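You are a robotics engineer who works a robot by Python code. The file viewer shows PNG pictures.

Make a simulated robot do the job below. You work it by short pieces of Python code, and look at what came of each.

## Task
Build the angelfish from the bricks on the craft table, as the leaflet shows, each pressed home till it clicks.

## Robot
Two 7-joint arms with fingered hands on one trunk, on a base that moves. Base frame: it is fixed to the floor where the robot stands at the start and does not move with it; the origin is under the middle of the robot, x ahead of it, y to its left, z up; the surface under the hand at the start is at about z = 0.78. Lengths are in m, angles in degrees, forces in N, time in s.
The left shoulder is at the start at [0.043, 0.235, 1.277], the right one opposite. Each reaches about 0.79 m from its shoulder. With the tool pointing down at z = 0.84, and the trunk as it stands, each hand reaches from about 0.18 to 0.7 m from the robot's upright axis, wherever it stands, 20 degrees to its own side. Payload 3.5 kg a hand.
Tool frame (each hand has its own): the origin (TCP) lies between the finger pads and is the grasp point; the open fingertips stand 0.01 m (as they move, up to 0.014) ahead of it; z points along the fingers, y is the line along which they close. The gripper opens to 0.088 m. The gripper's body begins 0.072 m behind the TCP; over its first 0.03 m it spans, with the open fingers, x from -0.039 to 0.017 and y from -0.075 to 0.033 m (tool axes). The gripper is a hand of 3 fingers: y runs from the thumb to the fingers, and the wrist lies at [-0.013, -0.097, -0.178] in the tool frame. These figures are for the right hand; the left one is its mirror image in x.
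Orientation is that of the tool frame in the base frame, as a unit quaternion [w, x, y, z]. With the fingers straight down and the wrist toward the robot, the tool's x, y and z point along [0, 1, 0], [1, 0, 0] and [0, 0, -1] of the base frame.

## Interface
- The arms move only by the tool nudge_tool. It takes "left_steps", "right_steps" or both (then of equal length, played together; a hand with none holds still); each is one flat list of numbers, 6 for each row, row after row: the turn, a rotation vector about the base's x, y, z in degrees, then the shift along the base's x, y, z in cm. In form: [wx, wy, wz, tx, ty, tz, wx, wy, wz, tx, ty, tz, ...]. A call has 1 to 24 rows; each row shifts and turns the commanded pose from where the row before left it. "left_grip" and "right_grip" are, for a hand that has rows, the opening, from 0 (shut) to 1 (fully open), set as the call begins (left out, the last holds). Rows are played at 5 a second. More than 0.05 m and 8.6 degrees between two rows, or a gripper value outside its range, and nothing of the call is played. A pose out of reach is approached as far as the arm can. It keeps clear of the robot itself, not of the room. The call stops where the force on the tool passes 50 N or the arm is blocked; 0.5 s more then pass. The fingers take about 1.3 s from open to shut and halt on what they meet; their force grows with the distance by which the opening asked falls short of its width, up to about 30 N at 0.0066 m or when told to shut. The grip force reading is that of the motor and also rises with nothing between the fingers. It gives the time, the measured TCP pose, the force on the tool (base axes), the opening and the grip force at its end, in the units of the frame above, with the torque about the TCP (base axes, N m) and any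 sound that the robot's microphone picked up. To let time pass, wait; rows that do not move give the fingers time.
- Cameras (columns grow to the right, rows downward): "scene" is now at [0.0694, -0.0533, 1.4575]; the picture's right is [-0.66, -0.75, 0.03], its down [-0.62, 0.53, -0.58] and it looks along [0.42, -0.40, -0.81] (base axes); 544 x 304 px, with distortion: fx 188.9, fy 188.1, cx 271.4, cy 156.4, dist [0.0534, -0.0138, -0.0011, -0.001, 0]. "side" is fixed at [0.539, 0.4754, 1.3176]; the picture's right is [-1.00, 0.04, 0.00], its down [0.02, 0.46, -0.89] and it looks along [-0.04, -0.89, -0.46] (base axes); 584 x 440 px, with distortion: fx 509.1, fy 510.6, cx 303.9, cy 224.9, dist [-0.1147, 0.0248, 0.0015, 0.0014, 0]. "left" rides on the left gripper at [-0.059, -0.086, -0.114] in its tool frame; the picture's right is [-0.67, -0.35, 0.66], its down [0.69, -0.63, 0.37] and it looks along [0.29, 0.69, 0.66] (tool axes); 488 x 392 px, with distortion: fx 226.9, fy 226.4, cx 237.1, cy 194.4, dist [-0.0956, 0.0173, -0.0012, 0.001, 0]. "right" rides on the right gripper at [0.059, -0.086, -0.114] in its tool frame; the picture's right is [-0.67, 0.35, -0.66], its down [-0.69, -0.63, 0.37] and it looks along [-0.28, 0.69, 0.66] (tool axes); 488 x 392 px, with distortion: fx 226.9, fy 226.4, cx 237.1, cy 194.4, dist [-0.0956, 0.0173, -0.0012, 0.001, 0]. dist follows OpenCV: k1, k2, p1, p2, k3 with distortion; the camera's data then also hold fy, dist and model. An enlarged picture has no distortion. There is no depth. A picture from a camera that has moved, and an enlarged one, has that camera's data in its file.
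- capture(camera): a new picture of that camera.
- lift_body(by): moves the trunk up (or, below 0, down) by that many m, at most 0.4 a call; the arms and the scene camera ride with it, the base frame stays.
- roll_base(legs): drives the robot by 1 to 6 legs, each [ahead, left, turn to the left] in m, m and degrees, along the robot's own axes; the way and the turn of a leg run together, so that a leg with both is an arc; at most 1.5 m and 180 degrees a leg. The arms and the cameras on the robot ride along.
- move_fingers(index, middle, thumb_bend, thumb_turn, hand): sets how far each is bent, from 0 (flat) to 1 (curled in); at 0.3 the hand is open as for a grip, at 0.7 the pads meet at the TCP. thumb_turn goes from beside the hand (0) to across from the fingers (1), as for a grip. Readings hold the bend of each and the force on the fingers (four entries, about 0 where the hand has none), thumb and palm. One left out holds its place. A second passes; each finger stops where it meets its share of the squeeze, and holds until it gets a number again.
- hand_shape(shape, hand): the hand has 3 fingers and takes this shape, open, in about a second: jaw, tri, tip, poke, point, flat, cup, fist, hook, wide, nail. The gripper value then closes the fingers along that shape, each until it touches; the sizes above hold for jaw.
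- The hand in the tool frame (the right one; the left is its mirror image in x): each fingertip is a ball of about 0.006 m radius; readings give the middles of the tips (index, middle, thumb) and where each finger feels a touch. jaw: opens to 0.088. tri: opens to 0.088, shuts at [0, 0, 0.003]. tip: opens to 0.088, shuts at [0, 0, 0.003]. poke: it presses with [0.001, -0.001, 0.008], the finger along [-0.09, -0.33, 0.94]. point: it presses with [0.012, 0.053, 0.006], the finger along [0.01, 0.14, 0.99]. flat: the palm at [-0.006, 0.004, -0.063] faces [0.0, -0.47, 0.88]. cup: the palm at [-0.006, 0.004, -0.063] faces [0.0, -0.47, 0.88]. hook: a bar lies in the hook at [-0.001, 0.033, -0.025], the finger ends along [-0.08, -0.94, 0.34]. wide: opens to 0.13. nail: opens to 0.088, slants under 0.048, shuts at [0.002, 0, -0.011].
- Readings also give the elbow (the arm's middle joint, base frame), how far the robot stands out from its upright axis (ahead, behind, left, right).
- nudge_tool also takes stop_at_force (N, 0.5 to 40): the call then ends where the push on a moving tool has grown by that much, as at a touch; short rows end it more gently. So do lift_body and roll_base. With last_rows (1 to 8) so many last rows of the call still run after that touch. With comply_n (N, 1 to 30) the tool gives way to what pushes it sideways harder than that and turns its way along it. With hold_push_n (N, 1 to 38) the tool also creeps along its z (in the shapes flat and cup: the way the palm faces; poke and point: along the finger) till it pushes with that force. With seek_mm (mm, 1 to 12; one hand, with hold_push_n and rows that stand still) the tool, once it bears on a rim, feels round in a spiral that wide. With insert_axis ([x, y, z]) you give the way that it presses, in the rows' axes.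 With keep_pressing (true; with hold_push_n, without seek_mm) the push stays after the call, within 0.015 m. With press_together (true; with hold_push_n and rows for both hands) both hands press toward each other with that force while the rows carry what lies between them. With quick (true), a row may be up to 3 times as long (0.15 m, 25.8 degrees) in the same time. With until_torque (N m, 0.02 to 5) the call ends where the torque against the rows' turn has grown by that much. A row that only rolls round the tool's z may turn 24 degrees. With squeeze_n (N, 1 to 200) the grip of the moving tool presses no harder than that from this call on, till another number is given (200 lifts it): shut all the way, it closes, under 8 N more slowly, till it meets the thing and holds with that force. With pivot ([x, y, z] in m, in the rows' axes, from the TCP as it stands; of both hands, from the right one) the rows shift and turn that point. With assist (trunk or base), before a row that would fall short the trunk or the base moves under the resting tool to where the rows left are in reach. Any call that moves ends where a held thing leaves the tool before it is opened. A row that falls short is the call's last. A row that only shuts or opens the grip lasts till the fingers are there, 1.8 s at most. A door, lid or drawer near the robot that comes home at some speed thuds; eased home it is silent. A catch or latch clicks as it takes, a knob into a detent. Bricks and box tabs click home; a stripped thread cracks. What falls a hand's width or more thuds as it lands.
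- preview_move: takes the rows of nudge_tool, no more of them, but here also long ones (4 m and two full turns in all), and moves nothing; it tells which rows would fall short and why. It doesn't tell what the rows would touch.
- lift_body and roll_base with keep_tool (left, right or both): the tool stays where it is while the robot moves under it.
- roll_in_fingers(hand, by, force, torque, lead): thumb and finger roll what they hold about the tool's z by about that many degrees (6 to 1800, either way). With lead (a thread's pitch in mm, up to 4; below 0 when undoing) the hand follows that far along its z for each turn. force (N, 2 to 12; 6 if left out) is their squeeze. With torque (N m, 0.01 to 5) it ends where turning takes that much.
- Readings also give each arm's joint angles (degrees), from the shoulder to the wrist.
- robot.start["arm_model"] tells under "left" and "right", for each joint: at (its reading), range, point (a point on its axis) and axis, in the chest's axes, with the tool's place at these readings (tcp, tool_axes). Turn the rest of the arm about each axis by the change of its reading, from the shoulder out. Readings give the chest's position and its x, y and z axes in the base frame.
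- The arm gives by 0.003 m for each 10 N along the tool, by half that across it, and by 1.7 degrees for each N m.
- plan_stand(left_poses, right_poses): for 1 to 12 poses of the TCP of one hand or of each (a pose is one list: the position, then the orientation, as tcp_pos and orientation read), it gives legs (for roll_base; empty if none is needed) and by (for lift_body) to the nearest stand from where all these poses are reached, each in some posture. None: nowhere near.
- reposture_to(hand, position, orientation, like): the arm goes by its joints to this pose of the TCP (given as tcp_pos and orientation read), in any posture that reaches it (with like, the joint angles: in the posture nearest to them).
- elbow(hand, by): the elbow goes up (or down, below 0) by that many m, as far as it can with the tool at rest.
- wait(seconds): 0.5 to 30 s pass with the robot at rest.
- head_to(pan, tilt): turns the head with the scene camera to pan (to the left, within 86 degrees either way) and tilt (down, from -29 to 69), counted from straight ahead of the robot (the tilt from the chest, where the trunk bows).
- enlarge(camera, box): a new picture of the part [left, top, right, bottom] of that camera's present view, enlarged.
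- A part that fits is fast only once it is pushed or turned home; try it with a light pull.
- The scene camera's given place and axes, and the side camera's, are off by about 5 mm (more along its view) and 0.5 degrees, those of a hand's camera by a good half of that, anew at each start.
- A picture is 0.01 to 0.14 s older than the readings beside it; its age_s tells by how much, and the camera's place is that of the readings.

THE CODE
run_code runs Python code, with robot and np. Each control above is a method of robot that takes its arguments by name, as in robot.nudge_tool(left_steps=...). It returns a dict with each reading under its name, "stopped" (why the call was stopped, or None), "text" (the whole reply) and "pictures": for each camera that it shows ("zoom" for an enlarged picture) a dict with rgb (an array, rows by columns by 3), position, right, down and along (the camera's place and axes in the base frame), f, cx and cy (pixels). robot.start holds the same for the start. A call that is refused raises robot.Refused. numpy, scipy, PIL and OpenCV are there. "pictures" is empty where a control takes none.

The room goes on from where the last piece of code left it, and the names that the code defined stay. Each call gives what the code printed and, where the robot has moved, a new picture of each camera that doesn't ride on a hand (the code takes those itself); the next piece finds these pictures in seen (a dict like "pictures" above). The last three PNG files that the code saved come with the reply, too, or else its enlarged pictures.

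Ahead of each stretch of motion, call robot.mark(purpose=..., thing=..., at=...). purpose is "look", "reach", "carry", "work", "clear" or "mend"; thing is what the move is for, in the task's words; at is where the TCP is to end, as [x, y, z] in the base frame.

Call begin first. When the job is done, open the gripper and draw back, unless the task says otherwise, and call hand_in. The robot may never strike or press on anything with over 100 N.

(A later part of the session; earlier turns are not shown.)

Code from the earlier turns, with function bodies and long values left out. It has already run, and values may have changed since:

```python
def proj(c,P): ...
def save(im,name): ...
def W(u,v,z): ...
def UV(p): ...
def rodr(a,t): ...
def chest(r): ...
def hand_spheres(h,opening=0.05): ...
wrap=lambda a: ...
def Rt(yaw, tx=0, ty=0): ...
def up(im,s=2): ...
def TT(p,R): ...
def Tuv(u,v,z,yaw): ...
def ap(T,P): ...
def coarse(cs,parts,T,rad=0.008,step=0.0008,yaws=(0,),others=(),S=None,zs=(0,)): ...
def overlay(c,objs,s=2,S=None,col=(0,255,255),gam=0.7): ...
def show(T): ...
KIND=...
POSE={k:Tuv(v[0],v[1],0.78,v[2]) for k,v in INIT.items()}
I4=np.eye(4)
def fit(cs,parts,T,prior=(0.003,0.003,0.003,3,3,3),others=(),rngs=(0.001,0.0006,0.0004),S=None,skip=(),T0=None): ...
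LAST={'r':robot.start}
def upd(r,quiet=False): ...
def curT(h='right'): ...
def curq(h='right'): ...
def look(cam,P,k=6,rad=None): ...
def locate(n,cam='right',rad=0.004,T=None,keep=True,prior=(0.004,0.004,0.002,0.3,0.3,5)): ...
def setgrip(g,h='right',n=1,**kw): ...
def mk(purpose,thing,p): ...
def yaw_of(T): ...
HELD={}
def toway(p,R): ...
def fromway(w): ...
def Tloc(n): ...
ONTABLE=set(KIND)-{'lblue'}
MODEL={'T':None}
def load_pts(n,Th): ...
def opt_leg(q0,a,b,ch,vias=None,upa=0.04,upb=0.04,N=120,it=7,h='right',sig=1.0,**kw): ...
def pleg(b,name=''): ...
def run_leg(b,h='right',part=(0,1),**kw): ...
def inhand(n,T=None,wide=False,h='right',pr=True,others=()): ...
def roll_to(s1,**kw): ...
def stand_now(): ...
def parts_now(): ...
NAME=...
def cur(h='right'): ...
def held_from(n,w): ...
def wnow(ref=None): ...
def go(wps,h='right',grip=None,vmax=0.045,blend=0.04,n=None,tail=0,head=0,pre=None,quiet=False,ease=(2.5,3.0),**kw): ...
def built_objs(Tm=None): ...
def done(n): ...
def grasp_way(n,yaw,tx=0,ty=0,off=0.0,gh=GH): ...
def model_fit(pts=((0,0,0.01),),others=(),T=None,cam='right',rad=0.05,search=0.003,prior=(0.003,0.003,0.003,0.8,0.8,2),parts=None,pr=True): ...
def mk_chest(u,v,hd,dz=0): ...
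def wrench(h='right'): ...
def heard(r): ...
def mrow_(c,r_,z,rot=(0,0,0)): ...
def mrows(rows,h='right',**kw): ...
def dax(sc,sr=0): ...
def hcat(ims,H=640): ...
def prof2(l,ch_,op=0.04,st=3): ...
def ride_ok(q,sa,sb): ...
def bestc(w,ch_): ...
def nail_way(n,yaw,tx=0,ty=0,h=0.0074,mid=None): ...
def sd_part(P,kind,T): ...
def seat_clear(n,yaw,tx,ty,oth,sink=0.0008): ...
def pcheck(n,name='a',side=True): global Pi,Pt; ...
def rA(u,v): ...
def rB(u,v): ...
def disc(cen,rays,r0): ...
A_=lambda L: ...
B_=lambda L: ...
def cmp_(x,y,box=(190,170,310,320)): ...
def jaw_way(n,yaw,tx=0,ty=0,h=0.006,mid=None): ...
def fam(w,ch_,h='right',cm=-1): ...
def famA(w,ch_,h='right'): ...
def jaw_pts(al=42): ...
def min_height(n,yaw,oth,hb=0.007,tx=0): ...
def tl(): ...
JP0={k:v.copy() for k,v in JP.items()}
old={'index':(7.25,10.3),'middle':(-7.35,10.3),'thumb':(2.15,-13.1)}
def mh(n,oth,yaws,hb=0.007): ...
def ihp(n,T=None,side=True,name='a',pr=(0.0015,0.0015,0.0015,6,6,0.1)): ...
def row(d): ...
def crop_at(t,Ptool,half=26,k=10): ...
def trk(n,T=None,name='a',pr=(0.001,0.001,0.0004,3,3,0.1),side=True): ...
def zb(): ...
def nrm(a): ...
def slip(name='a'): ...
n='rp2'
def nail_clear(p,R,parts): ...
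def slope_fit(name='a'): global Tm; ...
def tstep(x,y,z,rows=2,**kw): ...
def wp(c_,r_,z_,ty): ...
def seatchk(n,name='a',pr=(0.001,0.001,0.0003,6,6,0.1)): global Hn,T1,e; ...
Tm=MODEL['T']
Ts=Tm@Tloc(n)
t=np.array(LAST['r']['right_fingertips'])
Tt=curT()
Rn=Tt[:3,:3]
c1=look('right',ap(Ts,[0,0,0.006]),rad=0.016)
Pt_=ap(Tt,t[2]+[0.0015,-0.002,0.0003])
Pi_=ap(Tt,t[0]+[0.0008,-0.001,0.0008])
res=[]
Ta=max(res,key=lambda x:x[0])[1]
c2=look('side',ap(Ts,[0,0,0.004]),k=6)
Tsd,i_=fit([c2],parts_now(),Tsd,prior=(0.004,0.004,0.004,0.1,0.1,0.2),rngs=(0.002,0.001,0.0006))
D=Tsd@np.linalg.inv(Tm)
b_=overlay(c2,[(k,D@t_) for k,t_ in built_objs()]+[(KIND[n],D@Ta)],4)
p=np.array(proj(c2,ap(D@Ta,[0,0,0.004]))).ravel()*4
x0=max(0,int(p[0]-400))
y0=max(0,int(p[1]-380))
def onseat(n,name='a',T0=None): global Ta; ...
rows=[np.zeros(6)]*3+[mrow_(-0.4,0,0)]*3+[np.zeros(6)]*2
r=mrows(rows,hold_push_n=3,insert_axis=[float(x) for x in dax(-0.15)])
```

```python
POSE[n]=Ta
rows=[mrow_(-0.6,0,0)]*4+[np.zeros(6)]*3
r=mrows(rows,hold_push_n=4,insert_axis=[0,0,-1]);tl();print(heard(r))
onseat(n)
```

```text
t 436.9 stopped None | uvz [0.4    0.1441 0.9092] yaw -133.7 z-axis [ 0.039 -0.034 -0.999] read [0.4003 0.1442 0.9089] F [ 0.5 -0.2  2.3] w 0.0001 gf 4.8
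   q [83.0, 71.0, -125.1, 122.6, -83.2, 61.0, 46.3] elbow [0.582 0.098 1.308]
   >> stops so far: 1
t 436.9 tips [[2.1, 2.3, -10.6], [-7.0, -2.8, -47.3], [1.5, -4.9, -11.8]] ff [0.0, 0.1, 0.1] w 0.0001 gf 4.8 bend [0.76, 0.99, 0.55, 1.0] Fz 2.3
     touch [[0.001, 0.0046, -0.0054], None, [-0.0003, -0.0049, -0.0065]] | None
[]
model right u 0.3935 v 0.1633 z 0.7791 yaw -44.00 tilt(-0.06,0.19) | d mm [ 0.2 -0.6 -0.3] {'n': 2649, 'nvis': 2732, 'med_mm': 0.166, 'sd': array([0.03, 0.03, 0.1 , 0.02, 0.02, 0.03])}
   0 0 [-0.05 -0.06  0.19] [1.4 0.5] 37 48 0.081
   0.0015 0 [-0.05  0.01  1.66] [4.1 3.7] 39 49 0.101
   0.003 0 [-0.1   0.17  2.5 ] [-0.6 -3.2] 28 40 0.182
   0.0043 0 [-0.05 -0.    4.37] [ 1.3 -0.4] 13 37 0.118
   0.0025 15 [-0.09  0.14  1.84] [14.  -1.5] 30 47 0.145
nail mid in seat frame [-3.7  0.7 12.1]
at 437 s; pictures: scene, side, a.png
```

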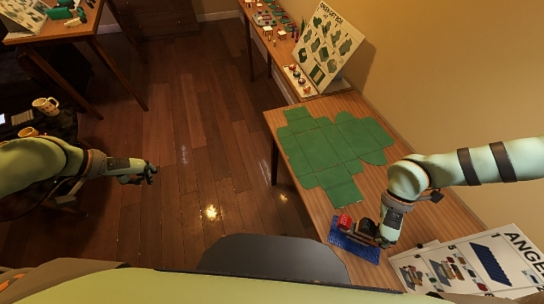

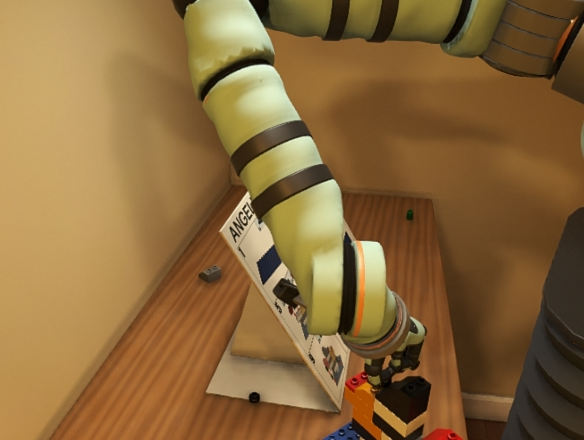

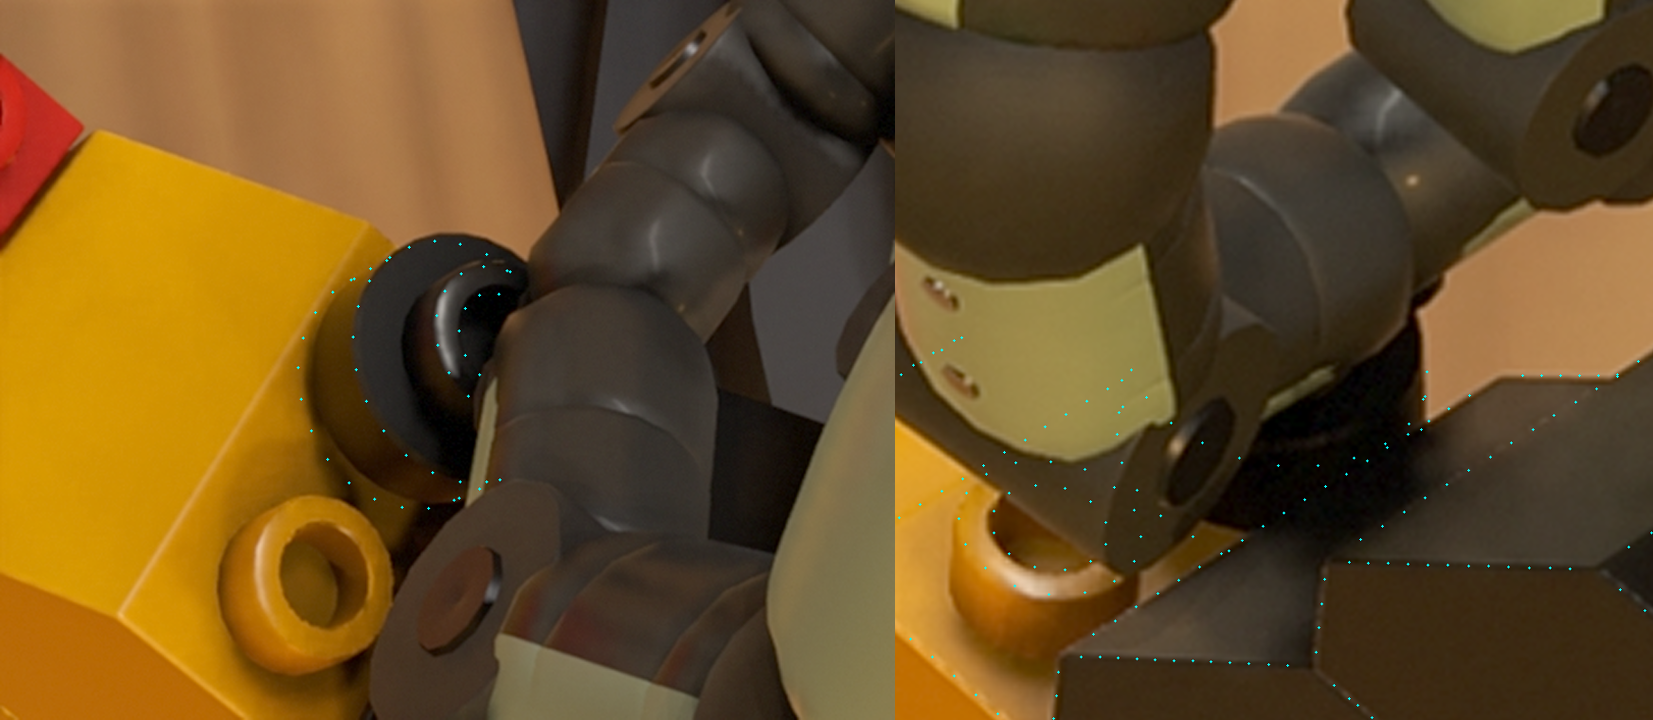

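```python
POSE[n]=Ta
rows=[mrow_(0.5,0,0)]*2+[np.zeros(6)]*4
r=mrows(rows,hold_push_n=6.5,insert_axis=[0,0,-1]);tl();print(heard(r));wrench()
onseat(n)
```

```text
t 438.4 stopped None | uvz [0.4002 0.1434 0.9074] yaw -133.7 z-axis [ 0.037 -0.033 -0.999] read [0.401  0.1439 0.9065] F [-1.2  0.2  5.2] w 0.0001 gf 4.9
   q [82.6, 70.9, -125.1, 122.4, -83.3, 60.7, 46.3] elbow [0.584 0.097 1.308]
   >> heard: click | stops so far: 1
t 438.4 tips [[2.1, 2.3, -10.6], [-7.0, -2.8, -47.3], [1.5, -4.9, -11.8]] ff [0.1, 0.0, 0.0] w 0.0001 gf 4.9 bend [0.76, 0.99, 0.55, 1.0] Fz 5.2
     touch [[0.001, 0.0046, -0.0054], None, [-0.0003, -0.0049, -0.0065]] | None
['heard: click']
   on model F(col,row,z) [ 0.9  0.7 -5.2] line at neck joints (col,row) mm [array([42.4,  7.4]), array([45.8,  9.9])]
model right u 0.3938 v 0.1639 z 0.7796 yaw -43.96 tilt(0.35,-0.18) | d mm [0.3 0.6 0.5] {'n': 2628, 'nvis': 2730, 'med_mm': 0.183, 'sd': array([0.03, 0.03, 0.1 , 0.02, 0.02, 0.03])}
   0 0 [-0.03 -0.01  0.24] [1.2 0.1] 42 47 0.078
   0.0015 0 [-0.06  0.21  0.55] [ 1.4 -2.5] 41 47 0.063
   0.003 0 [-0.03  0.04  2.81] [1.8 0.1] 20 40 0.172
   0.0043 0 [ 0.02 -0.03  4.41] [-0.9  0.3] 13 36 0.079
   0.0025 15 [0.14 0.06 2.28] [13.7 -0.5] 25 46 0.113
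nail mid in seat frame [-4.2 -0.4  9.9]
at 438 s; pictures: scene, side, a.png
```

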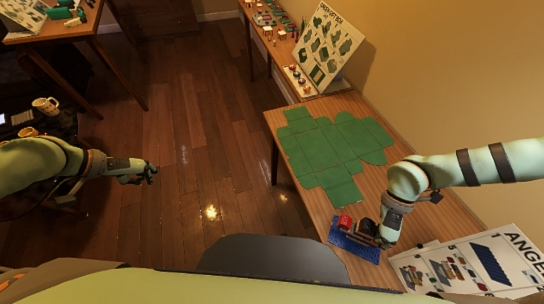

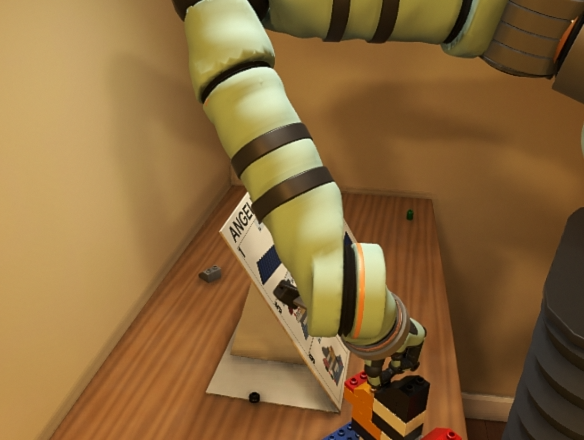

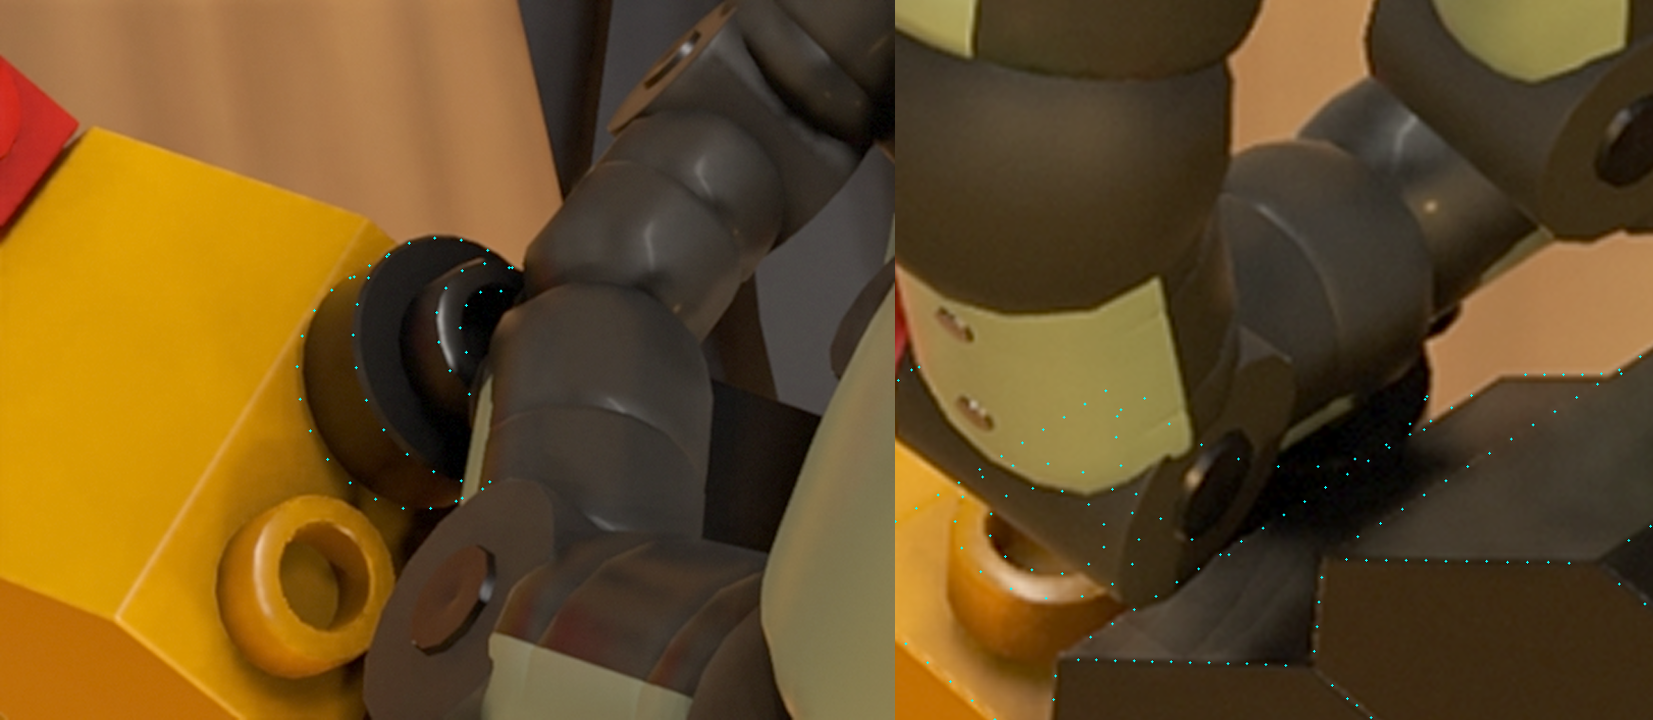

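```python
done('rp2');ONTABLE.discard('rp2')
MODEL['T']=Tuv(0.3935,0.1639,0.7795,-44.03)
Tm=MODEL['T'];Tt=Tm@Tloc('rp1')
def JPg(kind):
    new={'sym':{'index':(7.3,11.1),'middle':(-7.1,11.2),'thumb':(2.0,-13.7)},'asym':{'index':(9.2,9.6),'middle':(-5.4,12.1),'thumb':(4.2,-13.2)}}[kind]
    out={}
    for k,v in JP0.items():
        P=v+np.r_[np.array(new[k])-old[k],0]/1000;P=P.copy();low=P[:,2]<(-0.0059 if k!='thumb' else -0.0065);P[low,2]-=0.0003 if k!='thumb' else 0.0007;out[k]=P
    return out
parts_=[(KIND[m],Tm@Tloc(m)) for m in ('blkSA','blkSB','orS','rp2','redP','blk2')]
Hsp=hand_spheres('right',0.015)
def minh(G,yaw,tx,ty,hb=0.0049):
    R=Rt(yaw,tx,ty);Rf=R@np.diag([1,1,-1.]);out=[]
    for k,P in G.items():
        Pr=(P+[0,0,hb])@Rf.T;lo,hi=0.002,0.02
        for _ in range(7):
            z=(lo+hi)/2;Pw=Pr+ap(Tt,[0,0,z])
            if min(sd_part(Pw,k_,T_).min() for k_,T_ in parts_[:4])>0: hi=z
            else: lo=z
        out.append(hi*1000)
    z=max(out)/1000;p=ap(Tt,[0,0,z])-R@np.array([-0.002,-0.0015,0.0055+hb]);S_=Hsp[Hsp[:,2]<-0.012];Y=S_[:,:3]@R.T+p
    return np.round(out,1),round(float(min((sd_part(Y,k_,T_)-S_[:,3]).min() for k_,T_ in parts_))*1000,1)
for kind in ('sym','asym'):
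    G=JPg(kind);res=[]
    for yaw in range(196,300,8):
        for tx,ty in ((0,0),(12,0),(0,-12),(9,-9),(9,9),(-9,-9),(-12,0),(0,12),(20,0)):
            m,hc=minh(G,yaw,tx,ty);res.append((max(m),yaw,tx,ty,m.tolist(),hc))
    res.sort();print(kind)
    for x in res[:8]: print('  ',x)
    for x in [x for x in res if x[2]==0 and x[3]==0][:4]: print('  level',x)
```

```text
sym
   (np.float64(9.6), 260, -9, -9, [2.1, 9.6, 5.1], 10.4)
   (np.float64(9.6), 268, -9, -9, [2.1, 9.6, 9.3], 8.6)
   (np.float64(9.9), 228, 0, -12, [9.5, 9.9, 2.1], 16.4)
   (np.float64(10.0), 212, -12, 0, [10.0, 10.0, 2.1], 12.0)
   (np.float64(10.0), 220, -12, 0, [10.0, 8.7, 2.1], 13.0)
   (np.float64(10.0), 228, -12, 0, [5.8, 10.0, 2.1], 14.2)
   (np.float64(10.0), 236, -12, 0, [5.8, 10.0, 2.1], 13.4)
   (np.float64(10.0), 244, -12, 0, [2.1, 10.0, 2.1], 11.0)
  level (np.float64(11.6), 284, 0, 0, [2.1, 10.6, 11.6], 10.7)
  level (np.float64(12.8), 212, 0, 0, [12.8, 12.8, 2.1], 10.3)
  level (np.float64(12.8), 220, 0, 0, [12.8, 11.7, 2.1], 11.9)
  level (np.float64(12.8), 228, 0, 0, [8.6, 12.8, 2.1], 13.7)
asym
   (np.float64(8.7), 284, 0, -12, [2.1, 5.5, 8.7], 9.6)
   (np.float64(8.9), 276, 0, -12, [2.1, 8.9, 7.1], 11.1)
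   (np.float64(9.0), 276, -9, -9, [2.1, 7.6, 9.0], 6.6)
   (np.float64(9.2), 292, 9, 9, [2.1, 9.2, 8.6], 11.2)
   (np.float64(9.3), 268, -9, -9, [2.1, 9.3, 2.1], 8.4)
   (np.float64(9.5), 284, 0, 0, [2.1, 9.5, 8.7], 9.0)
   (np.float64(9.6), 284, 9, -9, [2.1, 9.6, 7.1], 14.3)
   (np.float64(9.7), 260, -9, -9, [2.1, 9.7, 2.1], 10.5)
  level (np.float64(9.5), 284, 0, 0, [2.1, 9.5, 8.7], 9.0)
  level (np.float64(10.6), 276, 0, 0, [2.1, 10.6, 7.5], 10.8)
  level (np.float64(12.8), 212, 0, 0, [12.8, 11.8, 2.1], 10.3)
  level (np.float64(12.8), 220, 0, 0, [8.6, 12.8, 2.1], 11.9)
at 438 s; pictures: none, as the robot has not moved
```

```python
ch=chest(LAST['r']);q0=curq();print(stand_now(),show(POSE['grey']))
gwG=grasp_way('grey',56,0,0,off=0.003,gh=0.0165);print(gwG.round(4));hov=gwG+[0,0,0.035,0,0,0]
l=opt_leg(q0,wnow(226),hov,ch,vias=[[0.52,0.17,0.97,195,0,0],[0.68,0.14,0.97,130,0,0],[0.73,-0.03,0.92,85,0,-5]],upa=0.02,upb=0.0,skip=('grey',),N=130,it=7,op=0.05,endm=0.01,sig=0.6);pleg(l,'to grey from L');prof2(l,ch,0.05,4)
lG=l
l2=opt_leg(l['Q'][-1],hov,gwG,ch,vias=None,upa=0,upb=0,skip=('grey',),N=8,it=1,op=0.05,endm=0.01,sig=0.001);pleg(l2,'down')
```

```text
[ 0.0568  0.074  66.1008  0.0078] u 0.7362 v -0.2214 z 0.7801 yaw -34.12 tilt(-0.22,-0.10)
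[ 0.734  -0.2175  0.7966 55.881   0.      0.    ]
to grey from L cost 2.37 arm/hand/self/joint/err/viol/len [ 10  23 107  17   2   1 106] qend [   3   80 -125   43   65   80   25]
0 [  0.4    0.14   0.91 226.33   0.13   2.84] [  83   71 -125  122  -83   61   46] 147 100 107 22
4 [  0.43   0.14   0.96 225.01   0.87   3.26] [  92   81 -127  126  -83   70   40] 160 102 134 18
8 [  0.48   0.14   0.98 212.91   2.01   3.71] [  95   91 -128  119  -79   77   33] 128 71 192 19
12 [  0.52   0.14   0.98 196.69   2.18   3.5 ] [  92   95 -128  110  -71   76   33] 106 55 229 19
16 [  0.56   0.15   0.97 178.59   2.07   3.07] [  88   97 -127  102  -60   72   36] 90 47 266 20
20 [  0.59   0.14   0.96 159.24   1.85   2.53] [  82   98 -126   95  -46   66   40] 80 45 301 21
24 [  0.63   0.13   0.94 139.42   1.63   1.92] [  76   99 -126   89  -31   59   42] 57 40 324 21
28 [  0.67   0.1    0.92 119.88   1.51   1.25] [  66  100 -126   83  -11   53   40] 36 42 327 21
32 [  0.71   0.02   0.9  101.41   1.38   0.67] [  51   99 -126   74   13   56   28] 27 44 332 21
36 [ 0.73 -0.07  0.87 84.66  1.01  0.34] [  33   95 -126   66   35   65   18] 38 47 336 21
40 [ 0.73 -0.15  0.85 70.2   0.54  0.15] [  17   88 -127   56   52   74   17] 44 41 336 20
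44 [ 0.73 -0.21  0.84 58.4   0.1   0.02] [   5   81 -126   46   63   79   23] 17 26 331 21
down cost 4.30 arm/hand/self/joint/err/viol/len [-23  13 310  20   0   0   7] qend [  -2   70 -125   28   68   79   31]
at 438 s; pictures: none, as the robot has not moved
```

```python
Tg_seat=MODEL['T']@Tloc('grey');print(show(Tg_seat))
def grey_place(yaw,ty):
    R=Rt(yaw,0,ty);c=ap(Tg_seat,[-0.003,0,0.011]);return np.r_[UV(c-R@np.array([-0.001,-0.002,0.0055])),yaw,0,ty]
poses={'greyPick':gwG,'greyPick+8':gwG+[0,0,0,0,0,8],
 'rp1 265':nail_way('rp1',265,0,0,0.008),'rp1 235':nail_way('rp1',235,0,0,0.008),'rp1 300':nail_way('rp1',300,0,0,0.008),
 'stage170':np.array([0.55,0.17,0.797,170,0,0]),'stage260':np.array([0.55,0.17,0.812,260,0,0]),
 'seat228':np.array([0.416,0.153,0.92,228,0,-12]),'seat284':np.array([0.416,0.153,0.92,284,0,0]),
 'gseat46':grey_place(46,22),'gseat226':grey_place(226,-22)}
for vb in (-0.186,-0.12,-0.06,0.0,0.074):
    ch_=mk_chest(0.059,vb,66,0.008);print('v',vb)
    for k,w in poses.items(): print('    ',k,bestc(w,ch_))
```

```text
u 0.4173 v 0.0964 z 0.7859 yaw -44.03 tilt(0.00,0.00)
v -0.186
     greyPick (24, [43, 85, -127, 75, -76, -36, -146])
     greyPick+8 (30, [40, 82, -126, 67, -90, -44, -123])
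     rp1 265 None
     rp1 235 None
     rp1 300 (26, [67, 35, -113, 51, -115, 91, -47])
     stage170 None
     stage260 None
     seat228 (119, [91, 35, -131, 61, -40, 85, -5])
     seat284 (219, [97, 21, -135, 62, -73, 96, -30])
     gseat46 (69, [-5, 15, -13, 104, 23, -60, 60])
     gseat226 (2, [31, 25, -21, 59, 116, -130, -107])
v -0.12
     greyPick (20, [34, 86, -126, 71, -79, -46, -138])
     greyPick+8 (26, [31, 83, -126, 63, -88, -54, -118])
     rp1 265 (22, [73, 38, -136, 54, -72, 81, -29])
     rp1 235 (-10, [67, 39, -130, 41, -61, 90, -22])
     rp1 300 (26, [70, 45, -121, 72, -114, 82, -32])
     stage170 (-18, [64, 37, -128, 29, -21, 81, 20])
     stage260 None
     seat228 (119, [91, 49, -127, 82, -47, 73, 5])
     seat284 (219, [100, 30, -134, 85, -76, 85, -15])
     gseat46 (69, [-17, 12, -7, 112, 27, -58, 48])
     gseat226 (2, [52, 54, -90, 78, -76, 74, 3])
v -0.06
     greyPick (14, [25, 85, -125, 65, -78, -55, -131])
     greyPick+8 (20, [22, 81, -127, 55, -83, -65, -112])
     rp1 265 (24, [73, 48, -134, 70, 141, -72, -158])
     rp1 235 (-2, [70, 49, -134, 61, -58, 76, -14])
     rp1 300 (26, [67, 54, -119, 85, -122, 81, -24])
     stage170 (-1, [70, 48, -136, 54, -10, 66, 17])
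     stage260 (97, [76, 36, -134, 52, -71, 87, -27])
     seat228 (119, [91, 58, -127, 97, -51, 65, 11])
     seat284 (219, [100, 39, -133, 100, 141, -79, -139])
     gseat46 (69, [-26, 24, -10, 118, 26, -50, 55])
     gseat226 (2, [7, 29, -10, 88, 122, -142, -96])
v 0.0
     greyPick (5, [13, 82, -121, 55, -78, -65, -122])
     greyPick+8 (3, [1, 78, -102, 41, -95, -69, -103])
     rp1 265 (31, [73, 55, -137, 82, 131, -64, -157])
     rp1 235 (8, [70, 57, -136, 73, -60, 66, -10])
     rp1 300 (26, [64, 62, -121, 95, -129, 78, -18])
     stage170 (13, [70, 58, -136, 67, -10, 58, 15])
     stage260 (101, [76, 47, -130, 71, 146, -79, -151])
     seat228 (119, [88, 68, -126, 109, -61, 61, 17])
     seat284 (219, [100, 45, -135, 114, 131, -73, -132])
     gseat46 (69, [-35, 34, -13, 121, 20, -40, 62])
     gseat226 (2, [40, 70, -88, 99, 134, -64, -138])
v 0.074
     greyPick (-17, [-11, 73, -94, 31, -94, -71, -107])
     greyPick+8 None
     rp1 265 (32, [67, 66, -133, 92, 116, -62, -151])
     rp1 235 (20, [67, 66, -136, 83, 146, -59, -155])
     rp1 300 (26, [55, 72, -116, 104, 83, -79, -150])
     stage170 (26, [67, 68, -135, 78, -13, 52, 11])
     stage260 (115, [76, 57, -133, 86, 134, -69, -149])
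     seat228 (119, [82, 81, -124, 121, 139, -60, -126])
     seat284 (213, [94, 55, -133, 128, 116, -76, -120])
     gseat46 (69, [-44, 52, -19, 122, -9, -26, 95])
     gseat226 (2, [-14, 47, -13, 105, 119, -119, -114])
at 438 s; pictures: none, as the robot has not moved
```

```python
ch=chest(LAST['r']);sL=stand_now();sX=(0.06,-0.186,66,sL[3]);dv=sL[1]-sX[1];du=sL[0]-sX[0]
chX=mk_chest(*sX)
for ty in (0,8,14):
    gwG=grasp_way('grey',56,0,ty,off=0.003,gh=0.0165);hov=gwG+[du,dv,0.04,6,0,0]
    l=opt_leg(curq(),wnow(226),hov,ch,vias=[[0.50,0.17,0.96,200,0,0],[0.63,0.18,0.92,145,0,0],[0.71,0.13,0.87,95,0,0]],upa=0.02,upb=0.0,skip=('grey',),N=100,it=6,op=0.05,endm=0.01,sig=0.5);pleg(l,'ty%d'%ty)
    qh=l['Q'][-1];print('    ride',ride_ok(qh,sL,sX))
    l2=opt_leg(qh,hov-[du,dv,0,0,0,0],gwG,chX,vias=None,upa=0,upb=0.02,skip=('grey',),N=8,it=1,op=0.05,endm=0.01,sig=0.001);pleg(l2,'    down')
    globals()['lG%d'%ty]=l
```

```text
ty0 cost 1.30 arm/hand/self/joint/err/viol/len [ 31  26 107  19   1   2 101] qend [  31   94 -104   81   66   28   25]
    ride (array([30., 24.]), 21)
    down cost 1.42 arm/hand/self/joint/err/viol/len [ 21  13 332  43   0   0  10] qend [  27   88 -102   76   79   27   17]
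ty8 cost 1.19 arm/hand/self/joint/err/viol/len [ 39  35 107  20   1   3  99] qend [  32   92 -108   73   48   38   44]
    ride (array([42., 42.]), 21)
    down cost 0.33 arm/hand/self/joint/err/viol/len [ 29  30 330  39   0   0   7] qend [  28   85 -106   68   58   36   40]
ty14 cost 1.20 arm/hand/self/joint/err/viol/len [ 36  38 107  17   1   2 105] qend [  34   88 -114   66   41   49   51]
    ride (array([34., 39.]), 20)
    down cost 0.17 arm/hand/self/joint/err/viol/len [ 33  37 326  33   0   0   7] qend [  30   82 -112   61   50   47   49]
at 438 s; pictures: none, as the robot has not moved
```

```python
l=lG8;gwG=grasp_way('grey',56,0,8,off=0.003,gh=0.0165)
mk('reach',NAME['grey'],W(*gwG[:3]))
r=run_leg(l,vmax=0.04,grip=0.3,squeeze_n=20)
print(ride_ok(curq(),stand_now(),sX))
Tm,cs=model_fit([(0.0,0.0,0.07)],cam='scene',rad=0.11,search=0.006)
c2=look('side',ap(MODEL['T'],[0.02,0,0.125]),k=6);save(up(c2['rgb'],1.6),'a')
```

```text
t 445.4 stopped None | uvz [0.7333 0.0432 0.8329] yaw 61.7 z-axis [-0.121  0.065 -0.99 ] read [0.7327 0.0422 0.8326] F [0.  0.3 0.8] w 0.0267 gf 0.0
   q [28.2, 91.8, -102.8, 73.2, 46.8, 36.1, 44.3] elbow [ 0.584 -0.08   1.263]
   >> stops so far: 1
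   rows 28 err mm [ 1.9  1.1 -3.9] deg [-0.05 -0.08 -0.16]
(array([42., 42.]), 18)
model scene u 0.3922 v 0.1628 z 0.7778 yaw -43.90 tilt(0.39,-0.22) | d mm [-1.3 -1.1 -1.7] {'n': 2992, 'nvis': 3148, 'med_mm': 0.317, 'sd': array([0.2 , 0.17, 0.55, 0.06, 0.05, 0.07])}
at 445 s; pictures: scene, side, a.png
```

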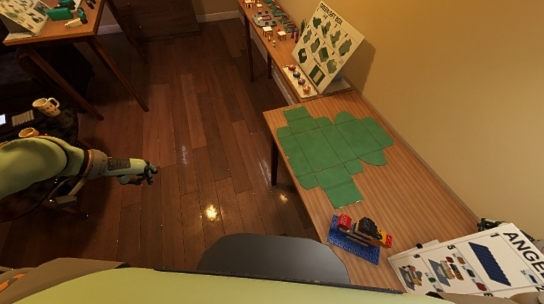

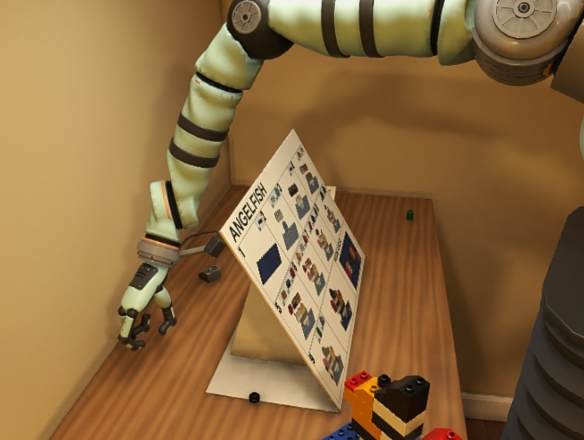

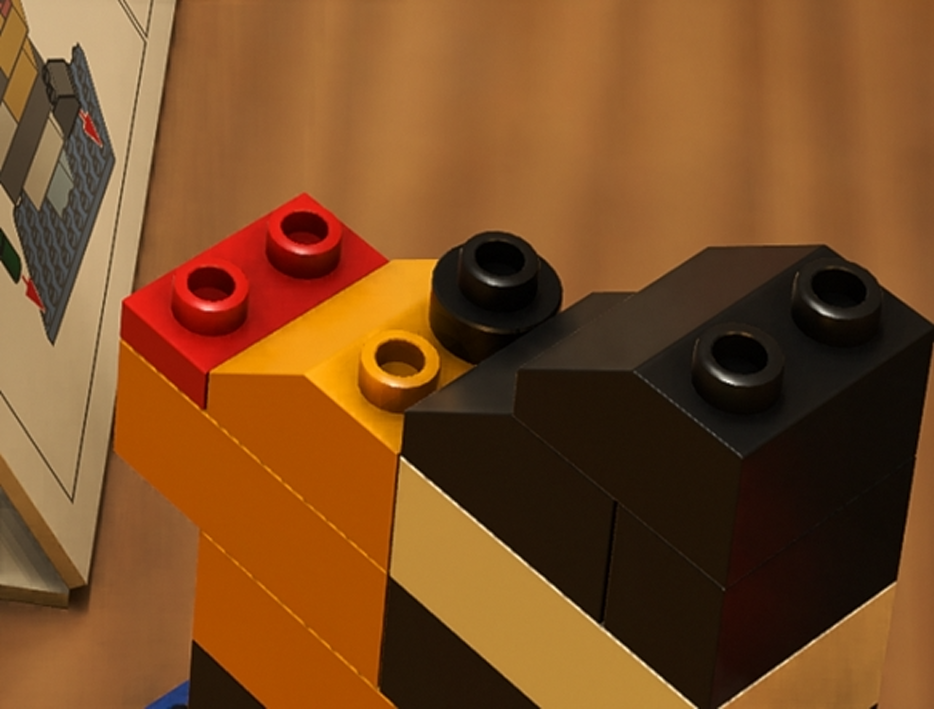

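```python
r=upd(robot.hand_shape(shape='jaw',hand='right'))
r=roll_to(sX[:3])
T,c=locate('grey',rad=0.006,prior=(0.004,0.004,0.001,0.2,0.2,4));POSE['grey']=T
print('in tool',(ap(np.linalg.inv(curT()),T[:3,3])*1000).round(1));save(overlay(c,[(KIND['grey'],T)],1.4),'a')
```

```text
leg [-0.2355, -0.1052, -0.1] stand [ 0.0567 -0.1901 65.9217  0.0088]
t 448.8 stopped None | uvz [ 0.7343 -0.2225  0.8326] yaw 61.5 z-axis [-0.119  0.066 -0.991] read [ 0.7314 -0.2216  0.8324] F [ 0.8  0.2 -0.5] w 0.0826 gf 0.1
   q [28.3, 91.8, -102.8, 73.2, 46.8, 36.2, 44.3] elbow [ 0.581 -0.342  1.261]
   >> stops so far: 1
grey right u 0.7358 v -0.2203 z 0.7793 yaw -34.01 tilt(-0.32,-0.07) | d mm [-0.3  1.1 -0.8] {'n': 210, 'nvis': 219, 'med_mm': 0.062, 'sd': array([0.09, 0.25, 0.39, 0.17, 0.16, 0.19])}
in tool [-7.6  2.6 52.8]
at 449 s; pictures: scene, side, a.png
```

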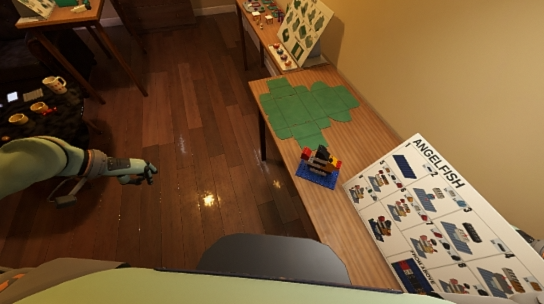

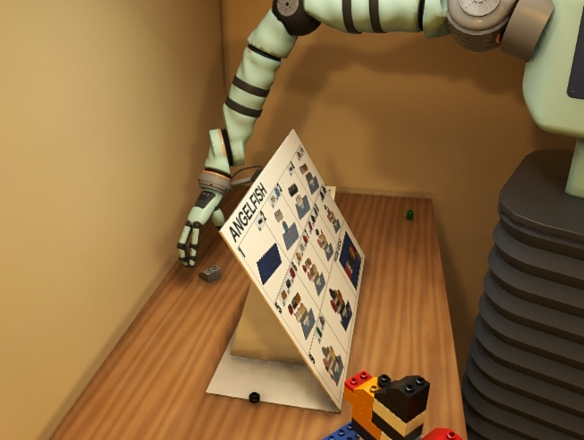

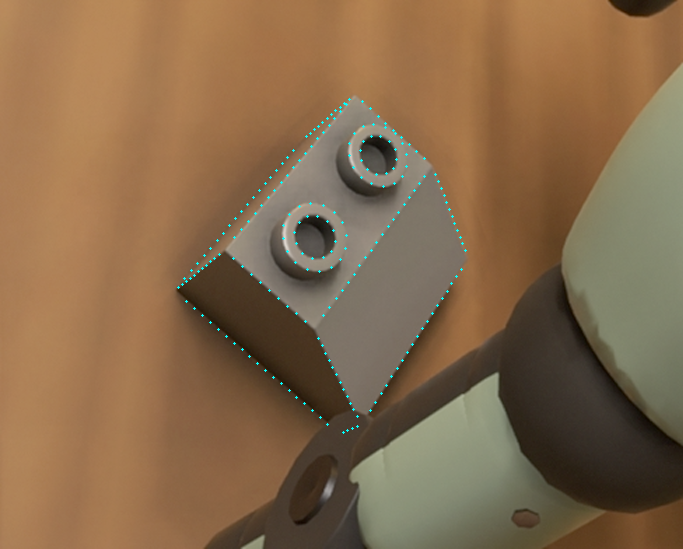

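```python
n='grey';POSE[n]=Tuv(*UV(T[:3,3])[:2],0.7795,yaw_of(T))
gw=grasp_way(n,56,0,8,off=0.003,gh=0.0165);p,R=fromway(gw);mk('reach',NAME[n],p)
r=go([(p+[0,0,0.02],R),(p,R)],grip=0.55,n=5,blend=0.008)
ex=held_from(n,gw)[:3,3]*1000
T,c=locate(n,rad=0.003,prior=(0.003,0.003,0.0008,0.2,0.2,3));POSE[n]=T;pt=ap(np.linalg.inv(curT()),T[:3,3])*1000;print('in tool',pt.round(1),'expected',ex.round(1));im=overlay(c,[(KIND[n],T)],1.5)
if (np.abs(pt-ex)<(3,4,2.5)).all():
    setgrip(0,squeeze_n=12);ONTABLE.discard(n);T,c=inhand(n,POSE[n]);im=np.hstack([im,overlay(c,[(KIND[n],T)],1.5)])
save(im,'a')
```

```text
t 450.3 stopped None | uvz [ 0.7329 -0.2147  0.7971] yaw 56.0 z-axis [-0.12   0.078 -0.99 ] read [ 0.7326 -0.2146  0.795 ] F [-0.1  0.5  0.3] w 0.0474 gf 0.1
   q [24.8, 85.5, -100.1, 68.3, 55.1, 33.4, 42.5] elbow [ 0.582 -0.334  1.228]
   >> stops so far: 1
   rows 5 err mm [-1.4  2.1  1.1] deg [-0.02  0.24  0.  ]
grey right u 0.7343 v -0.2195 z 0.7805 yaw -34.17 tilt(-0.13,-0.03) | d mm [-1.5  0.8  1. ] {'n': 154, 'nvis': 160, 'med_mm': 0.083, 'sd': array([0.13, 0.32, 0.41, 0.18, 0.17, 0.23])}
in tool [-6.2 -3.1 15.9] expected [-5.5 -2.  16. ]
t 451.9 stopped None | uvz [ 0.733  -0.2147  0.7973] yaw 56.0 z-axis [-0.119  0.077 -0.99 ] read [ 0.7328 -0.2146  0.7951] F [ 0.2 -0.2  0.4] w 0.0274 gf 12.0
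   q [24.8, 85.5, -100.1, 68.3, 55.1, 33.4, 42.5] elbow [ 0.582 -0.334  1.228]
   >> stops so far: 1
   tips [[0.0051, 0.0193, 0.0026], [-0.0094, 0.0184, 0.0029], [0.0004, -0.0206, 0.0017]] ff [6.2, 3.9, 0.0, 0.0, 10.2, 0.0]
held grey u 0.7354 v -0.2189 z 0.7807 yaw -35.31 tilt(-1.47,0.86) in tool mm [-6.65 -2.13 15.76] x-axis [-0.985 -0.023 -0.171] z [ 0.171 -0.004 -0.985] {'n': 140, 'nvis': 141, 'med_mm': 0.061, 'sd': array([0.2 , 0.59, 0.62, 0.54, 0.36, 0.23])}
at 452 s; pictures: scene, side, a.png
```

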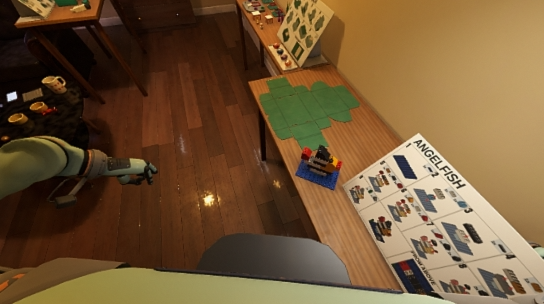

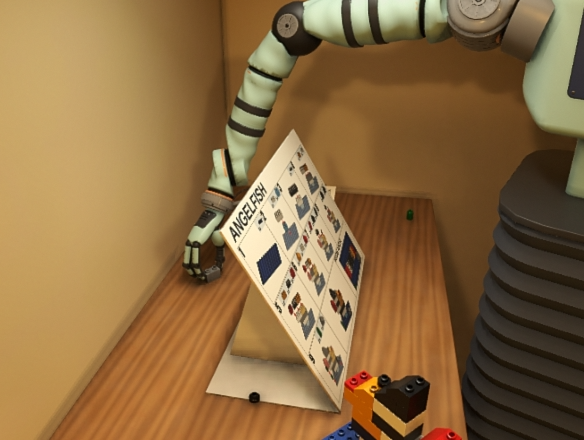

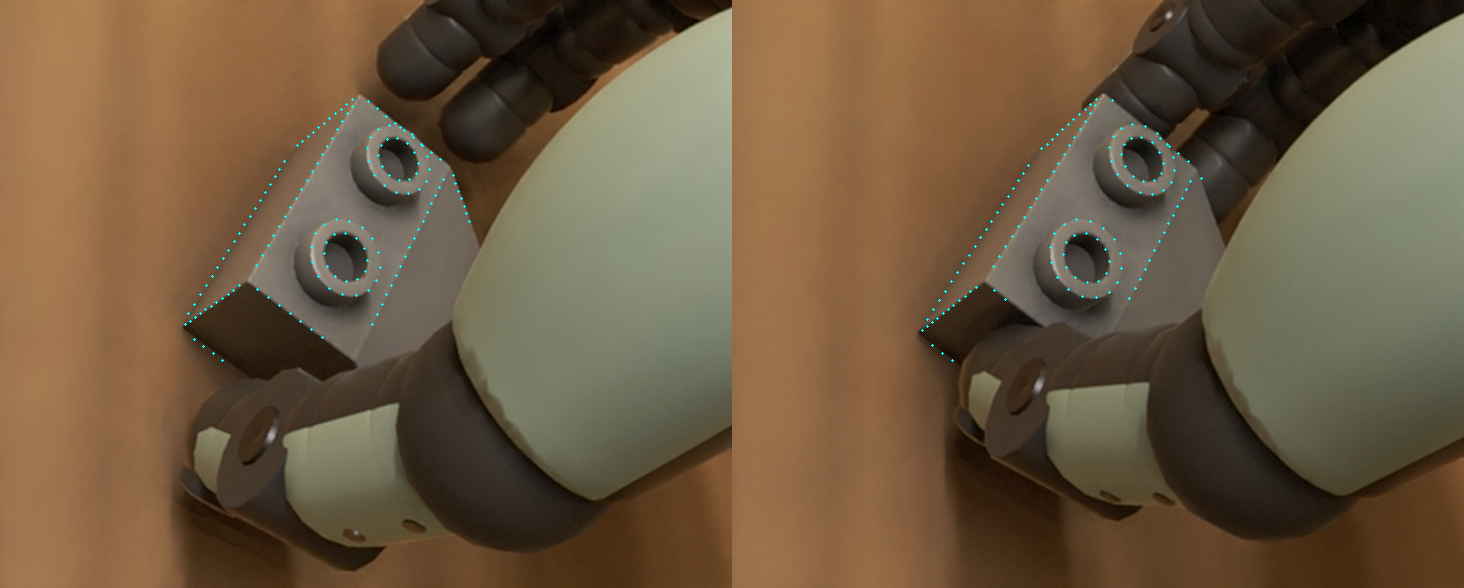

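```python
HELD['grey']=np.linalg.inv(curT())@Tuv(*UV(T[:3,3])[:2],0.7805,yaw_of(T))
sL=(0.058,0.074,66,stand_now()[3]);chL=mk_chest(*sL);s0=stand_now()
def stage_way(u,v,yaw):
    Tg=Tuv(0,0,0.7800,yaw-90);c=ap(Tg,[-0.008,0,0]);Tg[:3,3]+=W(u,v,0)-np.r_[c[:2],0];T_=Tg@np.linalg.inv(HELD['grey']);w=toway(T_[:3,3],T_[:3,:3]);w[3]=yaw+wrap(w[3]-yaw);return w
wR=np.array([0.728,-0.20,0.825,68,0,8])
lA=opt_leg(curq(),wnow(60),wR,chest(LAST['r']),vias=None,upa=0.01,upb=0,skip=('grey',),N=8,it=1,op=0.04,endm=0.01,sig=0.001);pleg(lA,'lift');qA=lA['Q'][-1];print(ride_ok(qA,s0,sL))
wB=wR+[sL[0]-s0[0],sL[1]-s0[1],0,0,0,0]
for u,v,yaw in ((0.555,0.15,170),(0.555,0.16,170),(0.55,0.15,180)):
    ws=stage_way(u,v,yaw)
    l=opt_leg(qA,wB,ws,chL,vias=[[0.70,0.15,0.84,100,0,8],[0.62,0.18,0.84,145,0,8]],upa=0,upb=0.02,skip=('grey',),load=load_pts('grey',HELD['grey']),N=70,it=5,op=0.04,endm=0.01,sig=0.3);pleg(l,str((u,v,yaw)));print('   ',ws.round(3))
```

```text
lift cost 0.41 arm/hand/self/joint/err/viol/len [ 28  29 330  43   0   0   8] qend [  31   88 -104   69   39   39   47]
(array([41., 42.]), 32)
(0.555, 0.15, 170) cost 1.01 arm/hand/self/joint/err/viol/len [ 26  34 263  20   0   0  61] qend [  62   68 -126   73  -31   60   24]
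    [  0.554   0.154   0.797 171.304   0.141   8.162]
(0.555, 0.16, 170) cost 0.71 arm/hand/self/joint/err/viol/len [ 33  38 264  21   0   0  61] qend [  62   67 -125   72  -32   61   25]
    [  0.554   0.164   0.797 171.304   0.141   8.162]
(0.55, 0.15, 180) cost 0.65 arm/hand/self/joint/err/viol/len [ 36  36 257  23   0   0  66] qend [  62   67 -124   74  -41   62   23]
    [  0.548   0.154   0.797 181.304   0.141   8.162]
at 452 s; pictures: none, as the robot has not moved
```

```python
ws=stage_way(0.552,0.152,178);mk('carry',NAME['grey'],W(*ws[:3]))
r=run_leg(lA,vmax=0.02)
print(ride_ok(curq(),stand_now(),sL))
r=roll_to(sL[:3])
l=opt_leg(curq(),wnow(70),ws+[0,0,0.004,0,0,0],chest(LAST['r']),vias=[[0.70,0.15,0.84,100,0,8],[0.62,0.18,0.84,148,0,8]],upa=0,upb=0.015,skip=('grey',),load=load_pts('grey',HELD['grey']),N=70,it=5,op=0.04,endm=0.01,sig=0.3);pleg(l)
if l['info'][0]>=22:
    r=run_leg(l,vmax=0.035)
    T,c=inhand('grey');Tr,c2=locate('rp1',rad=0.004,prior=(0.003,0.003,0.0005,0.1,0.1,0.1))
    save(hcat([overlay(c,[(KIND['grey'],T)],1.4),overlay(c2,[(KIND['rp1'],Tr)],1.4)],560),'a')
```

```text
t 453.7 stopped None | uvz [ 0.7284 -0.2008  0.8232] yaw 67.8 z-axis [-0.128  0.047 -0.991] read [ 0.7272 -0.1992  0.8235] F [-0.  -0.4 -0.5] w 0.0271 gf 12.1
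   q [30.5, 88.8, -103.3, 69.9, 38.8, 37.6, 46.8] elbow [ 0.582 -0.33   1.252]
   >> stops so far: 1
   rows 7 err mm [ 0.4 -0.8 -1.8] deg [-0.32 -0.02 -0.17]
(array([42., 41.]), 34)
leg [0.2394, 0.1077, 0.08] stand [ 0.0578  0.0781 65.8281  0.0098]
t 456.1 stopped None | uvz [0.7281 0.0638 0.8243] yaw 67.7 z-axis [-0.129  0.046 -0.991] read [0.7285 0.0649 0.8225] F [-0.2  0.2  0. ] w 0.0271 gf 12.0
   q [30.5, 88.7, -103.3, 70.0, 39.0, 37.4, 46.7] elbow [ 0.585 -0.065  1.247]
   >> stops so far: 1
 cost 0.64 arm/hand/self/joint/err/viol/len [ 36  42 258  23   0   0  65] qend [  62   67 -124   75  -40   62   24]
t 460.7 stopped None | uvz [0.5479 0.155  0.7995] yaw 179.1 z-axis [-0.005 -0.146 -0.989] read [0.5496 0.1557 0.8002] F [ 0.2 -0.2 -0.4] w 0.0266 gf 11.6
   q [60.5, 68.3, -120.7, 75.3, -42.9, 62.5, 26.0] elbow [0.584 0.068 1.229]
   >> stops so far: 1
   rows 21 err mm [-2.2 -0.7 -1.2] deg [-0.25  0.3  -0.24]
held grey u 0.5506 v 0.1585 z 0.7826 yaw 87.69 tilt(-0.19,1.34) in tool mm [-6.   -2.72 16.22] x-axis [-0.992 -0.024 -0.123] z [ 0.123  0.006 -0.992] {'n': 139, 'nvis': 140, 'med_mm': 0.055, 'sd': array([0.18, 0.58, 0.61, 0.53, 0.34, 0.25])}
rp1 right u 0.5754 v 0.0764 z 0.7821 yaw 0.90 tilt(-0.05,0.24) | d mm [1.1 0.1 0.2] {'n': 69, 'nvis': 71, 'med_mm': 0.079, 'sd': array([0.21, 0.15, 0.45, 0.1 , 0.1 , 0.1 ])}
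at 461 s; pictures: scene, side, a.png
```

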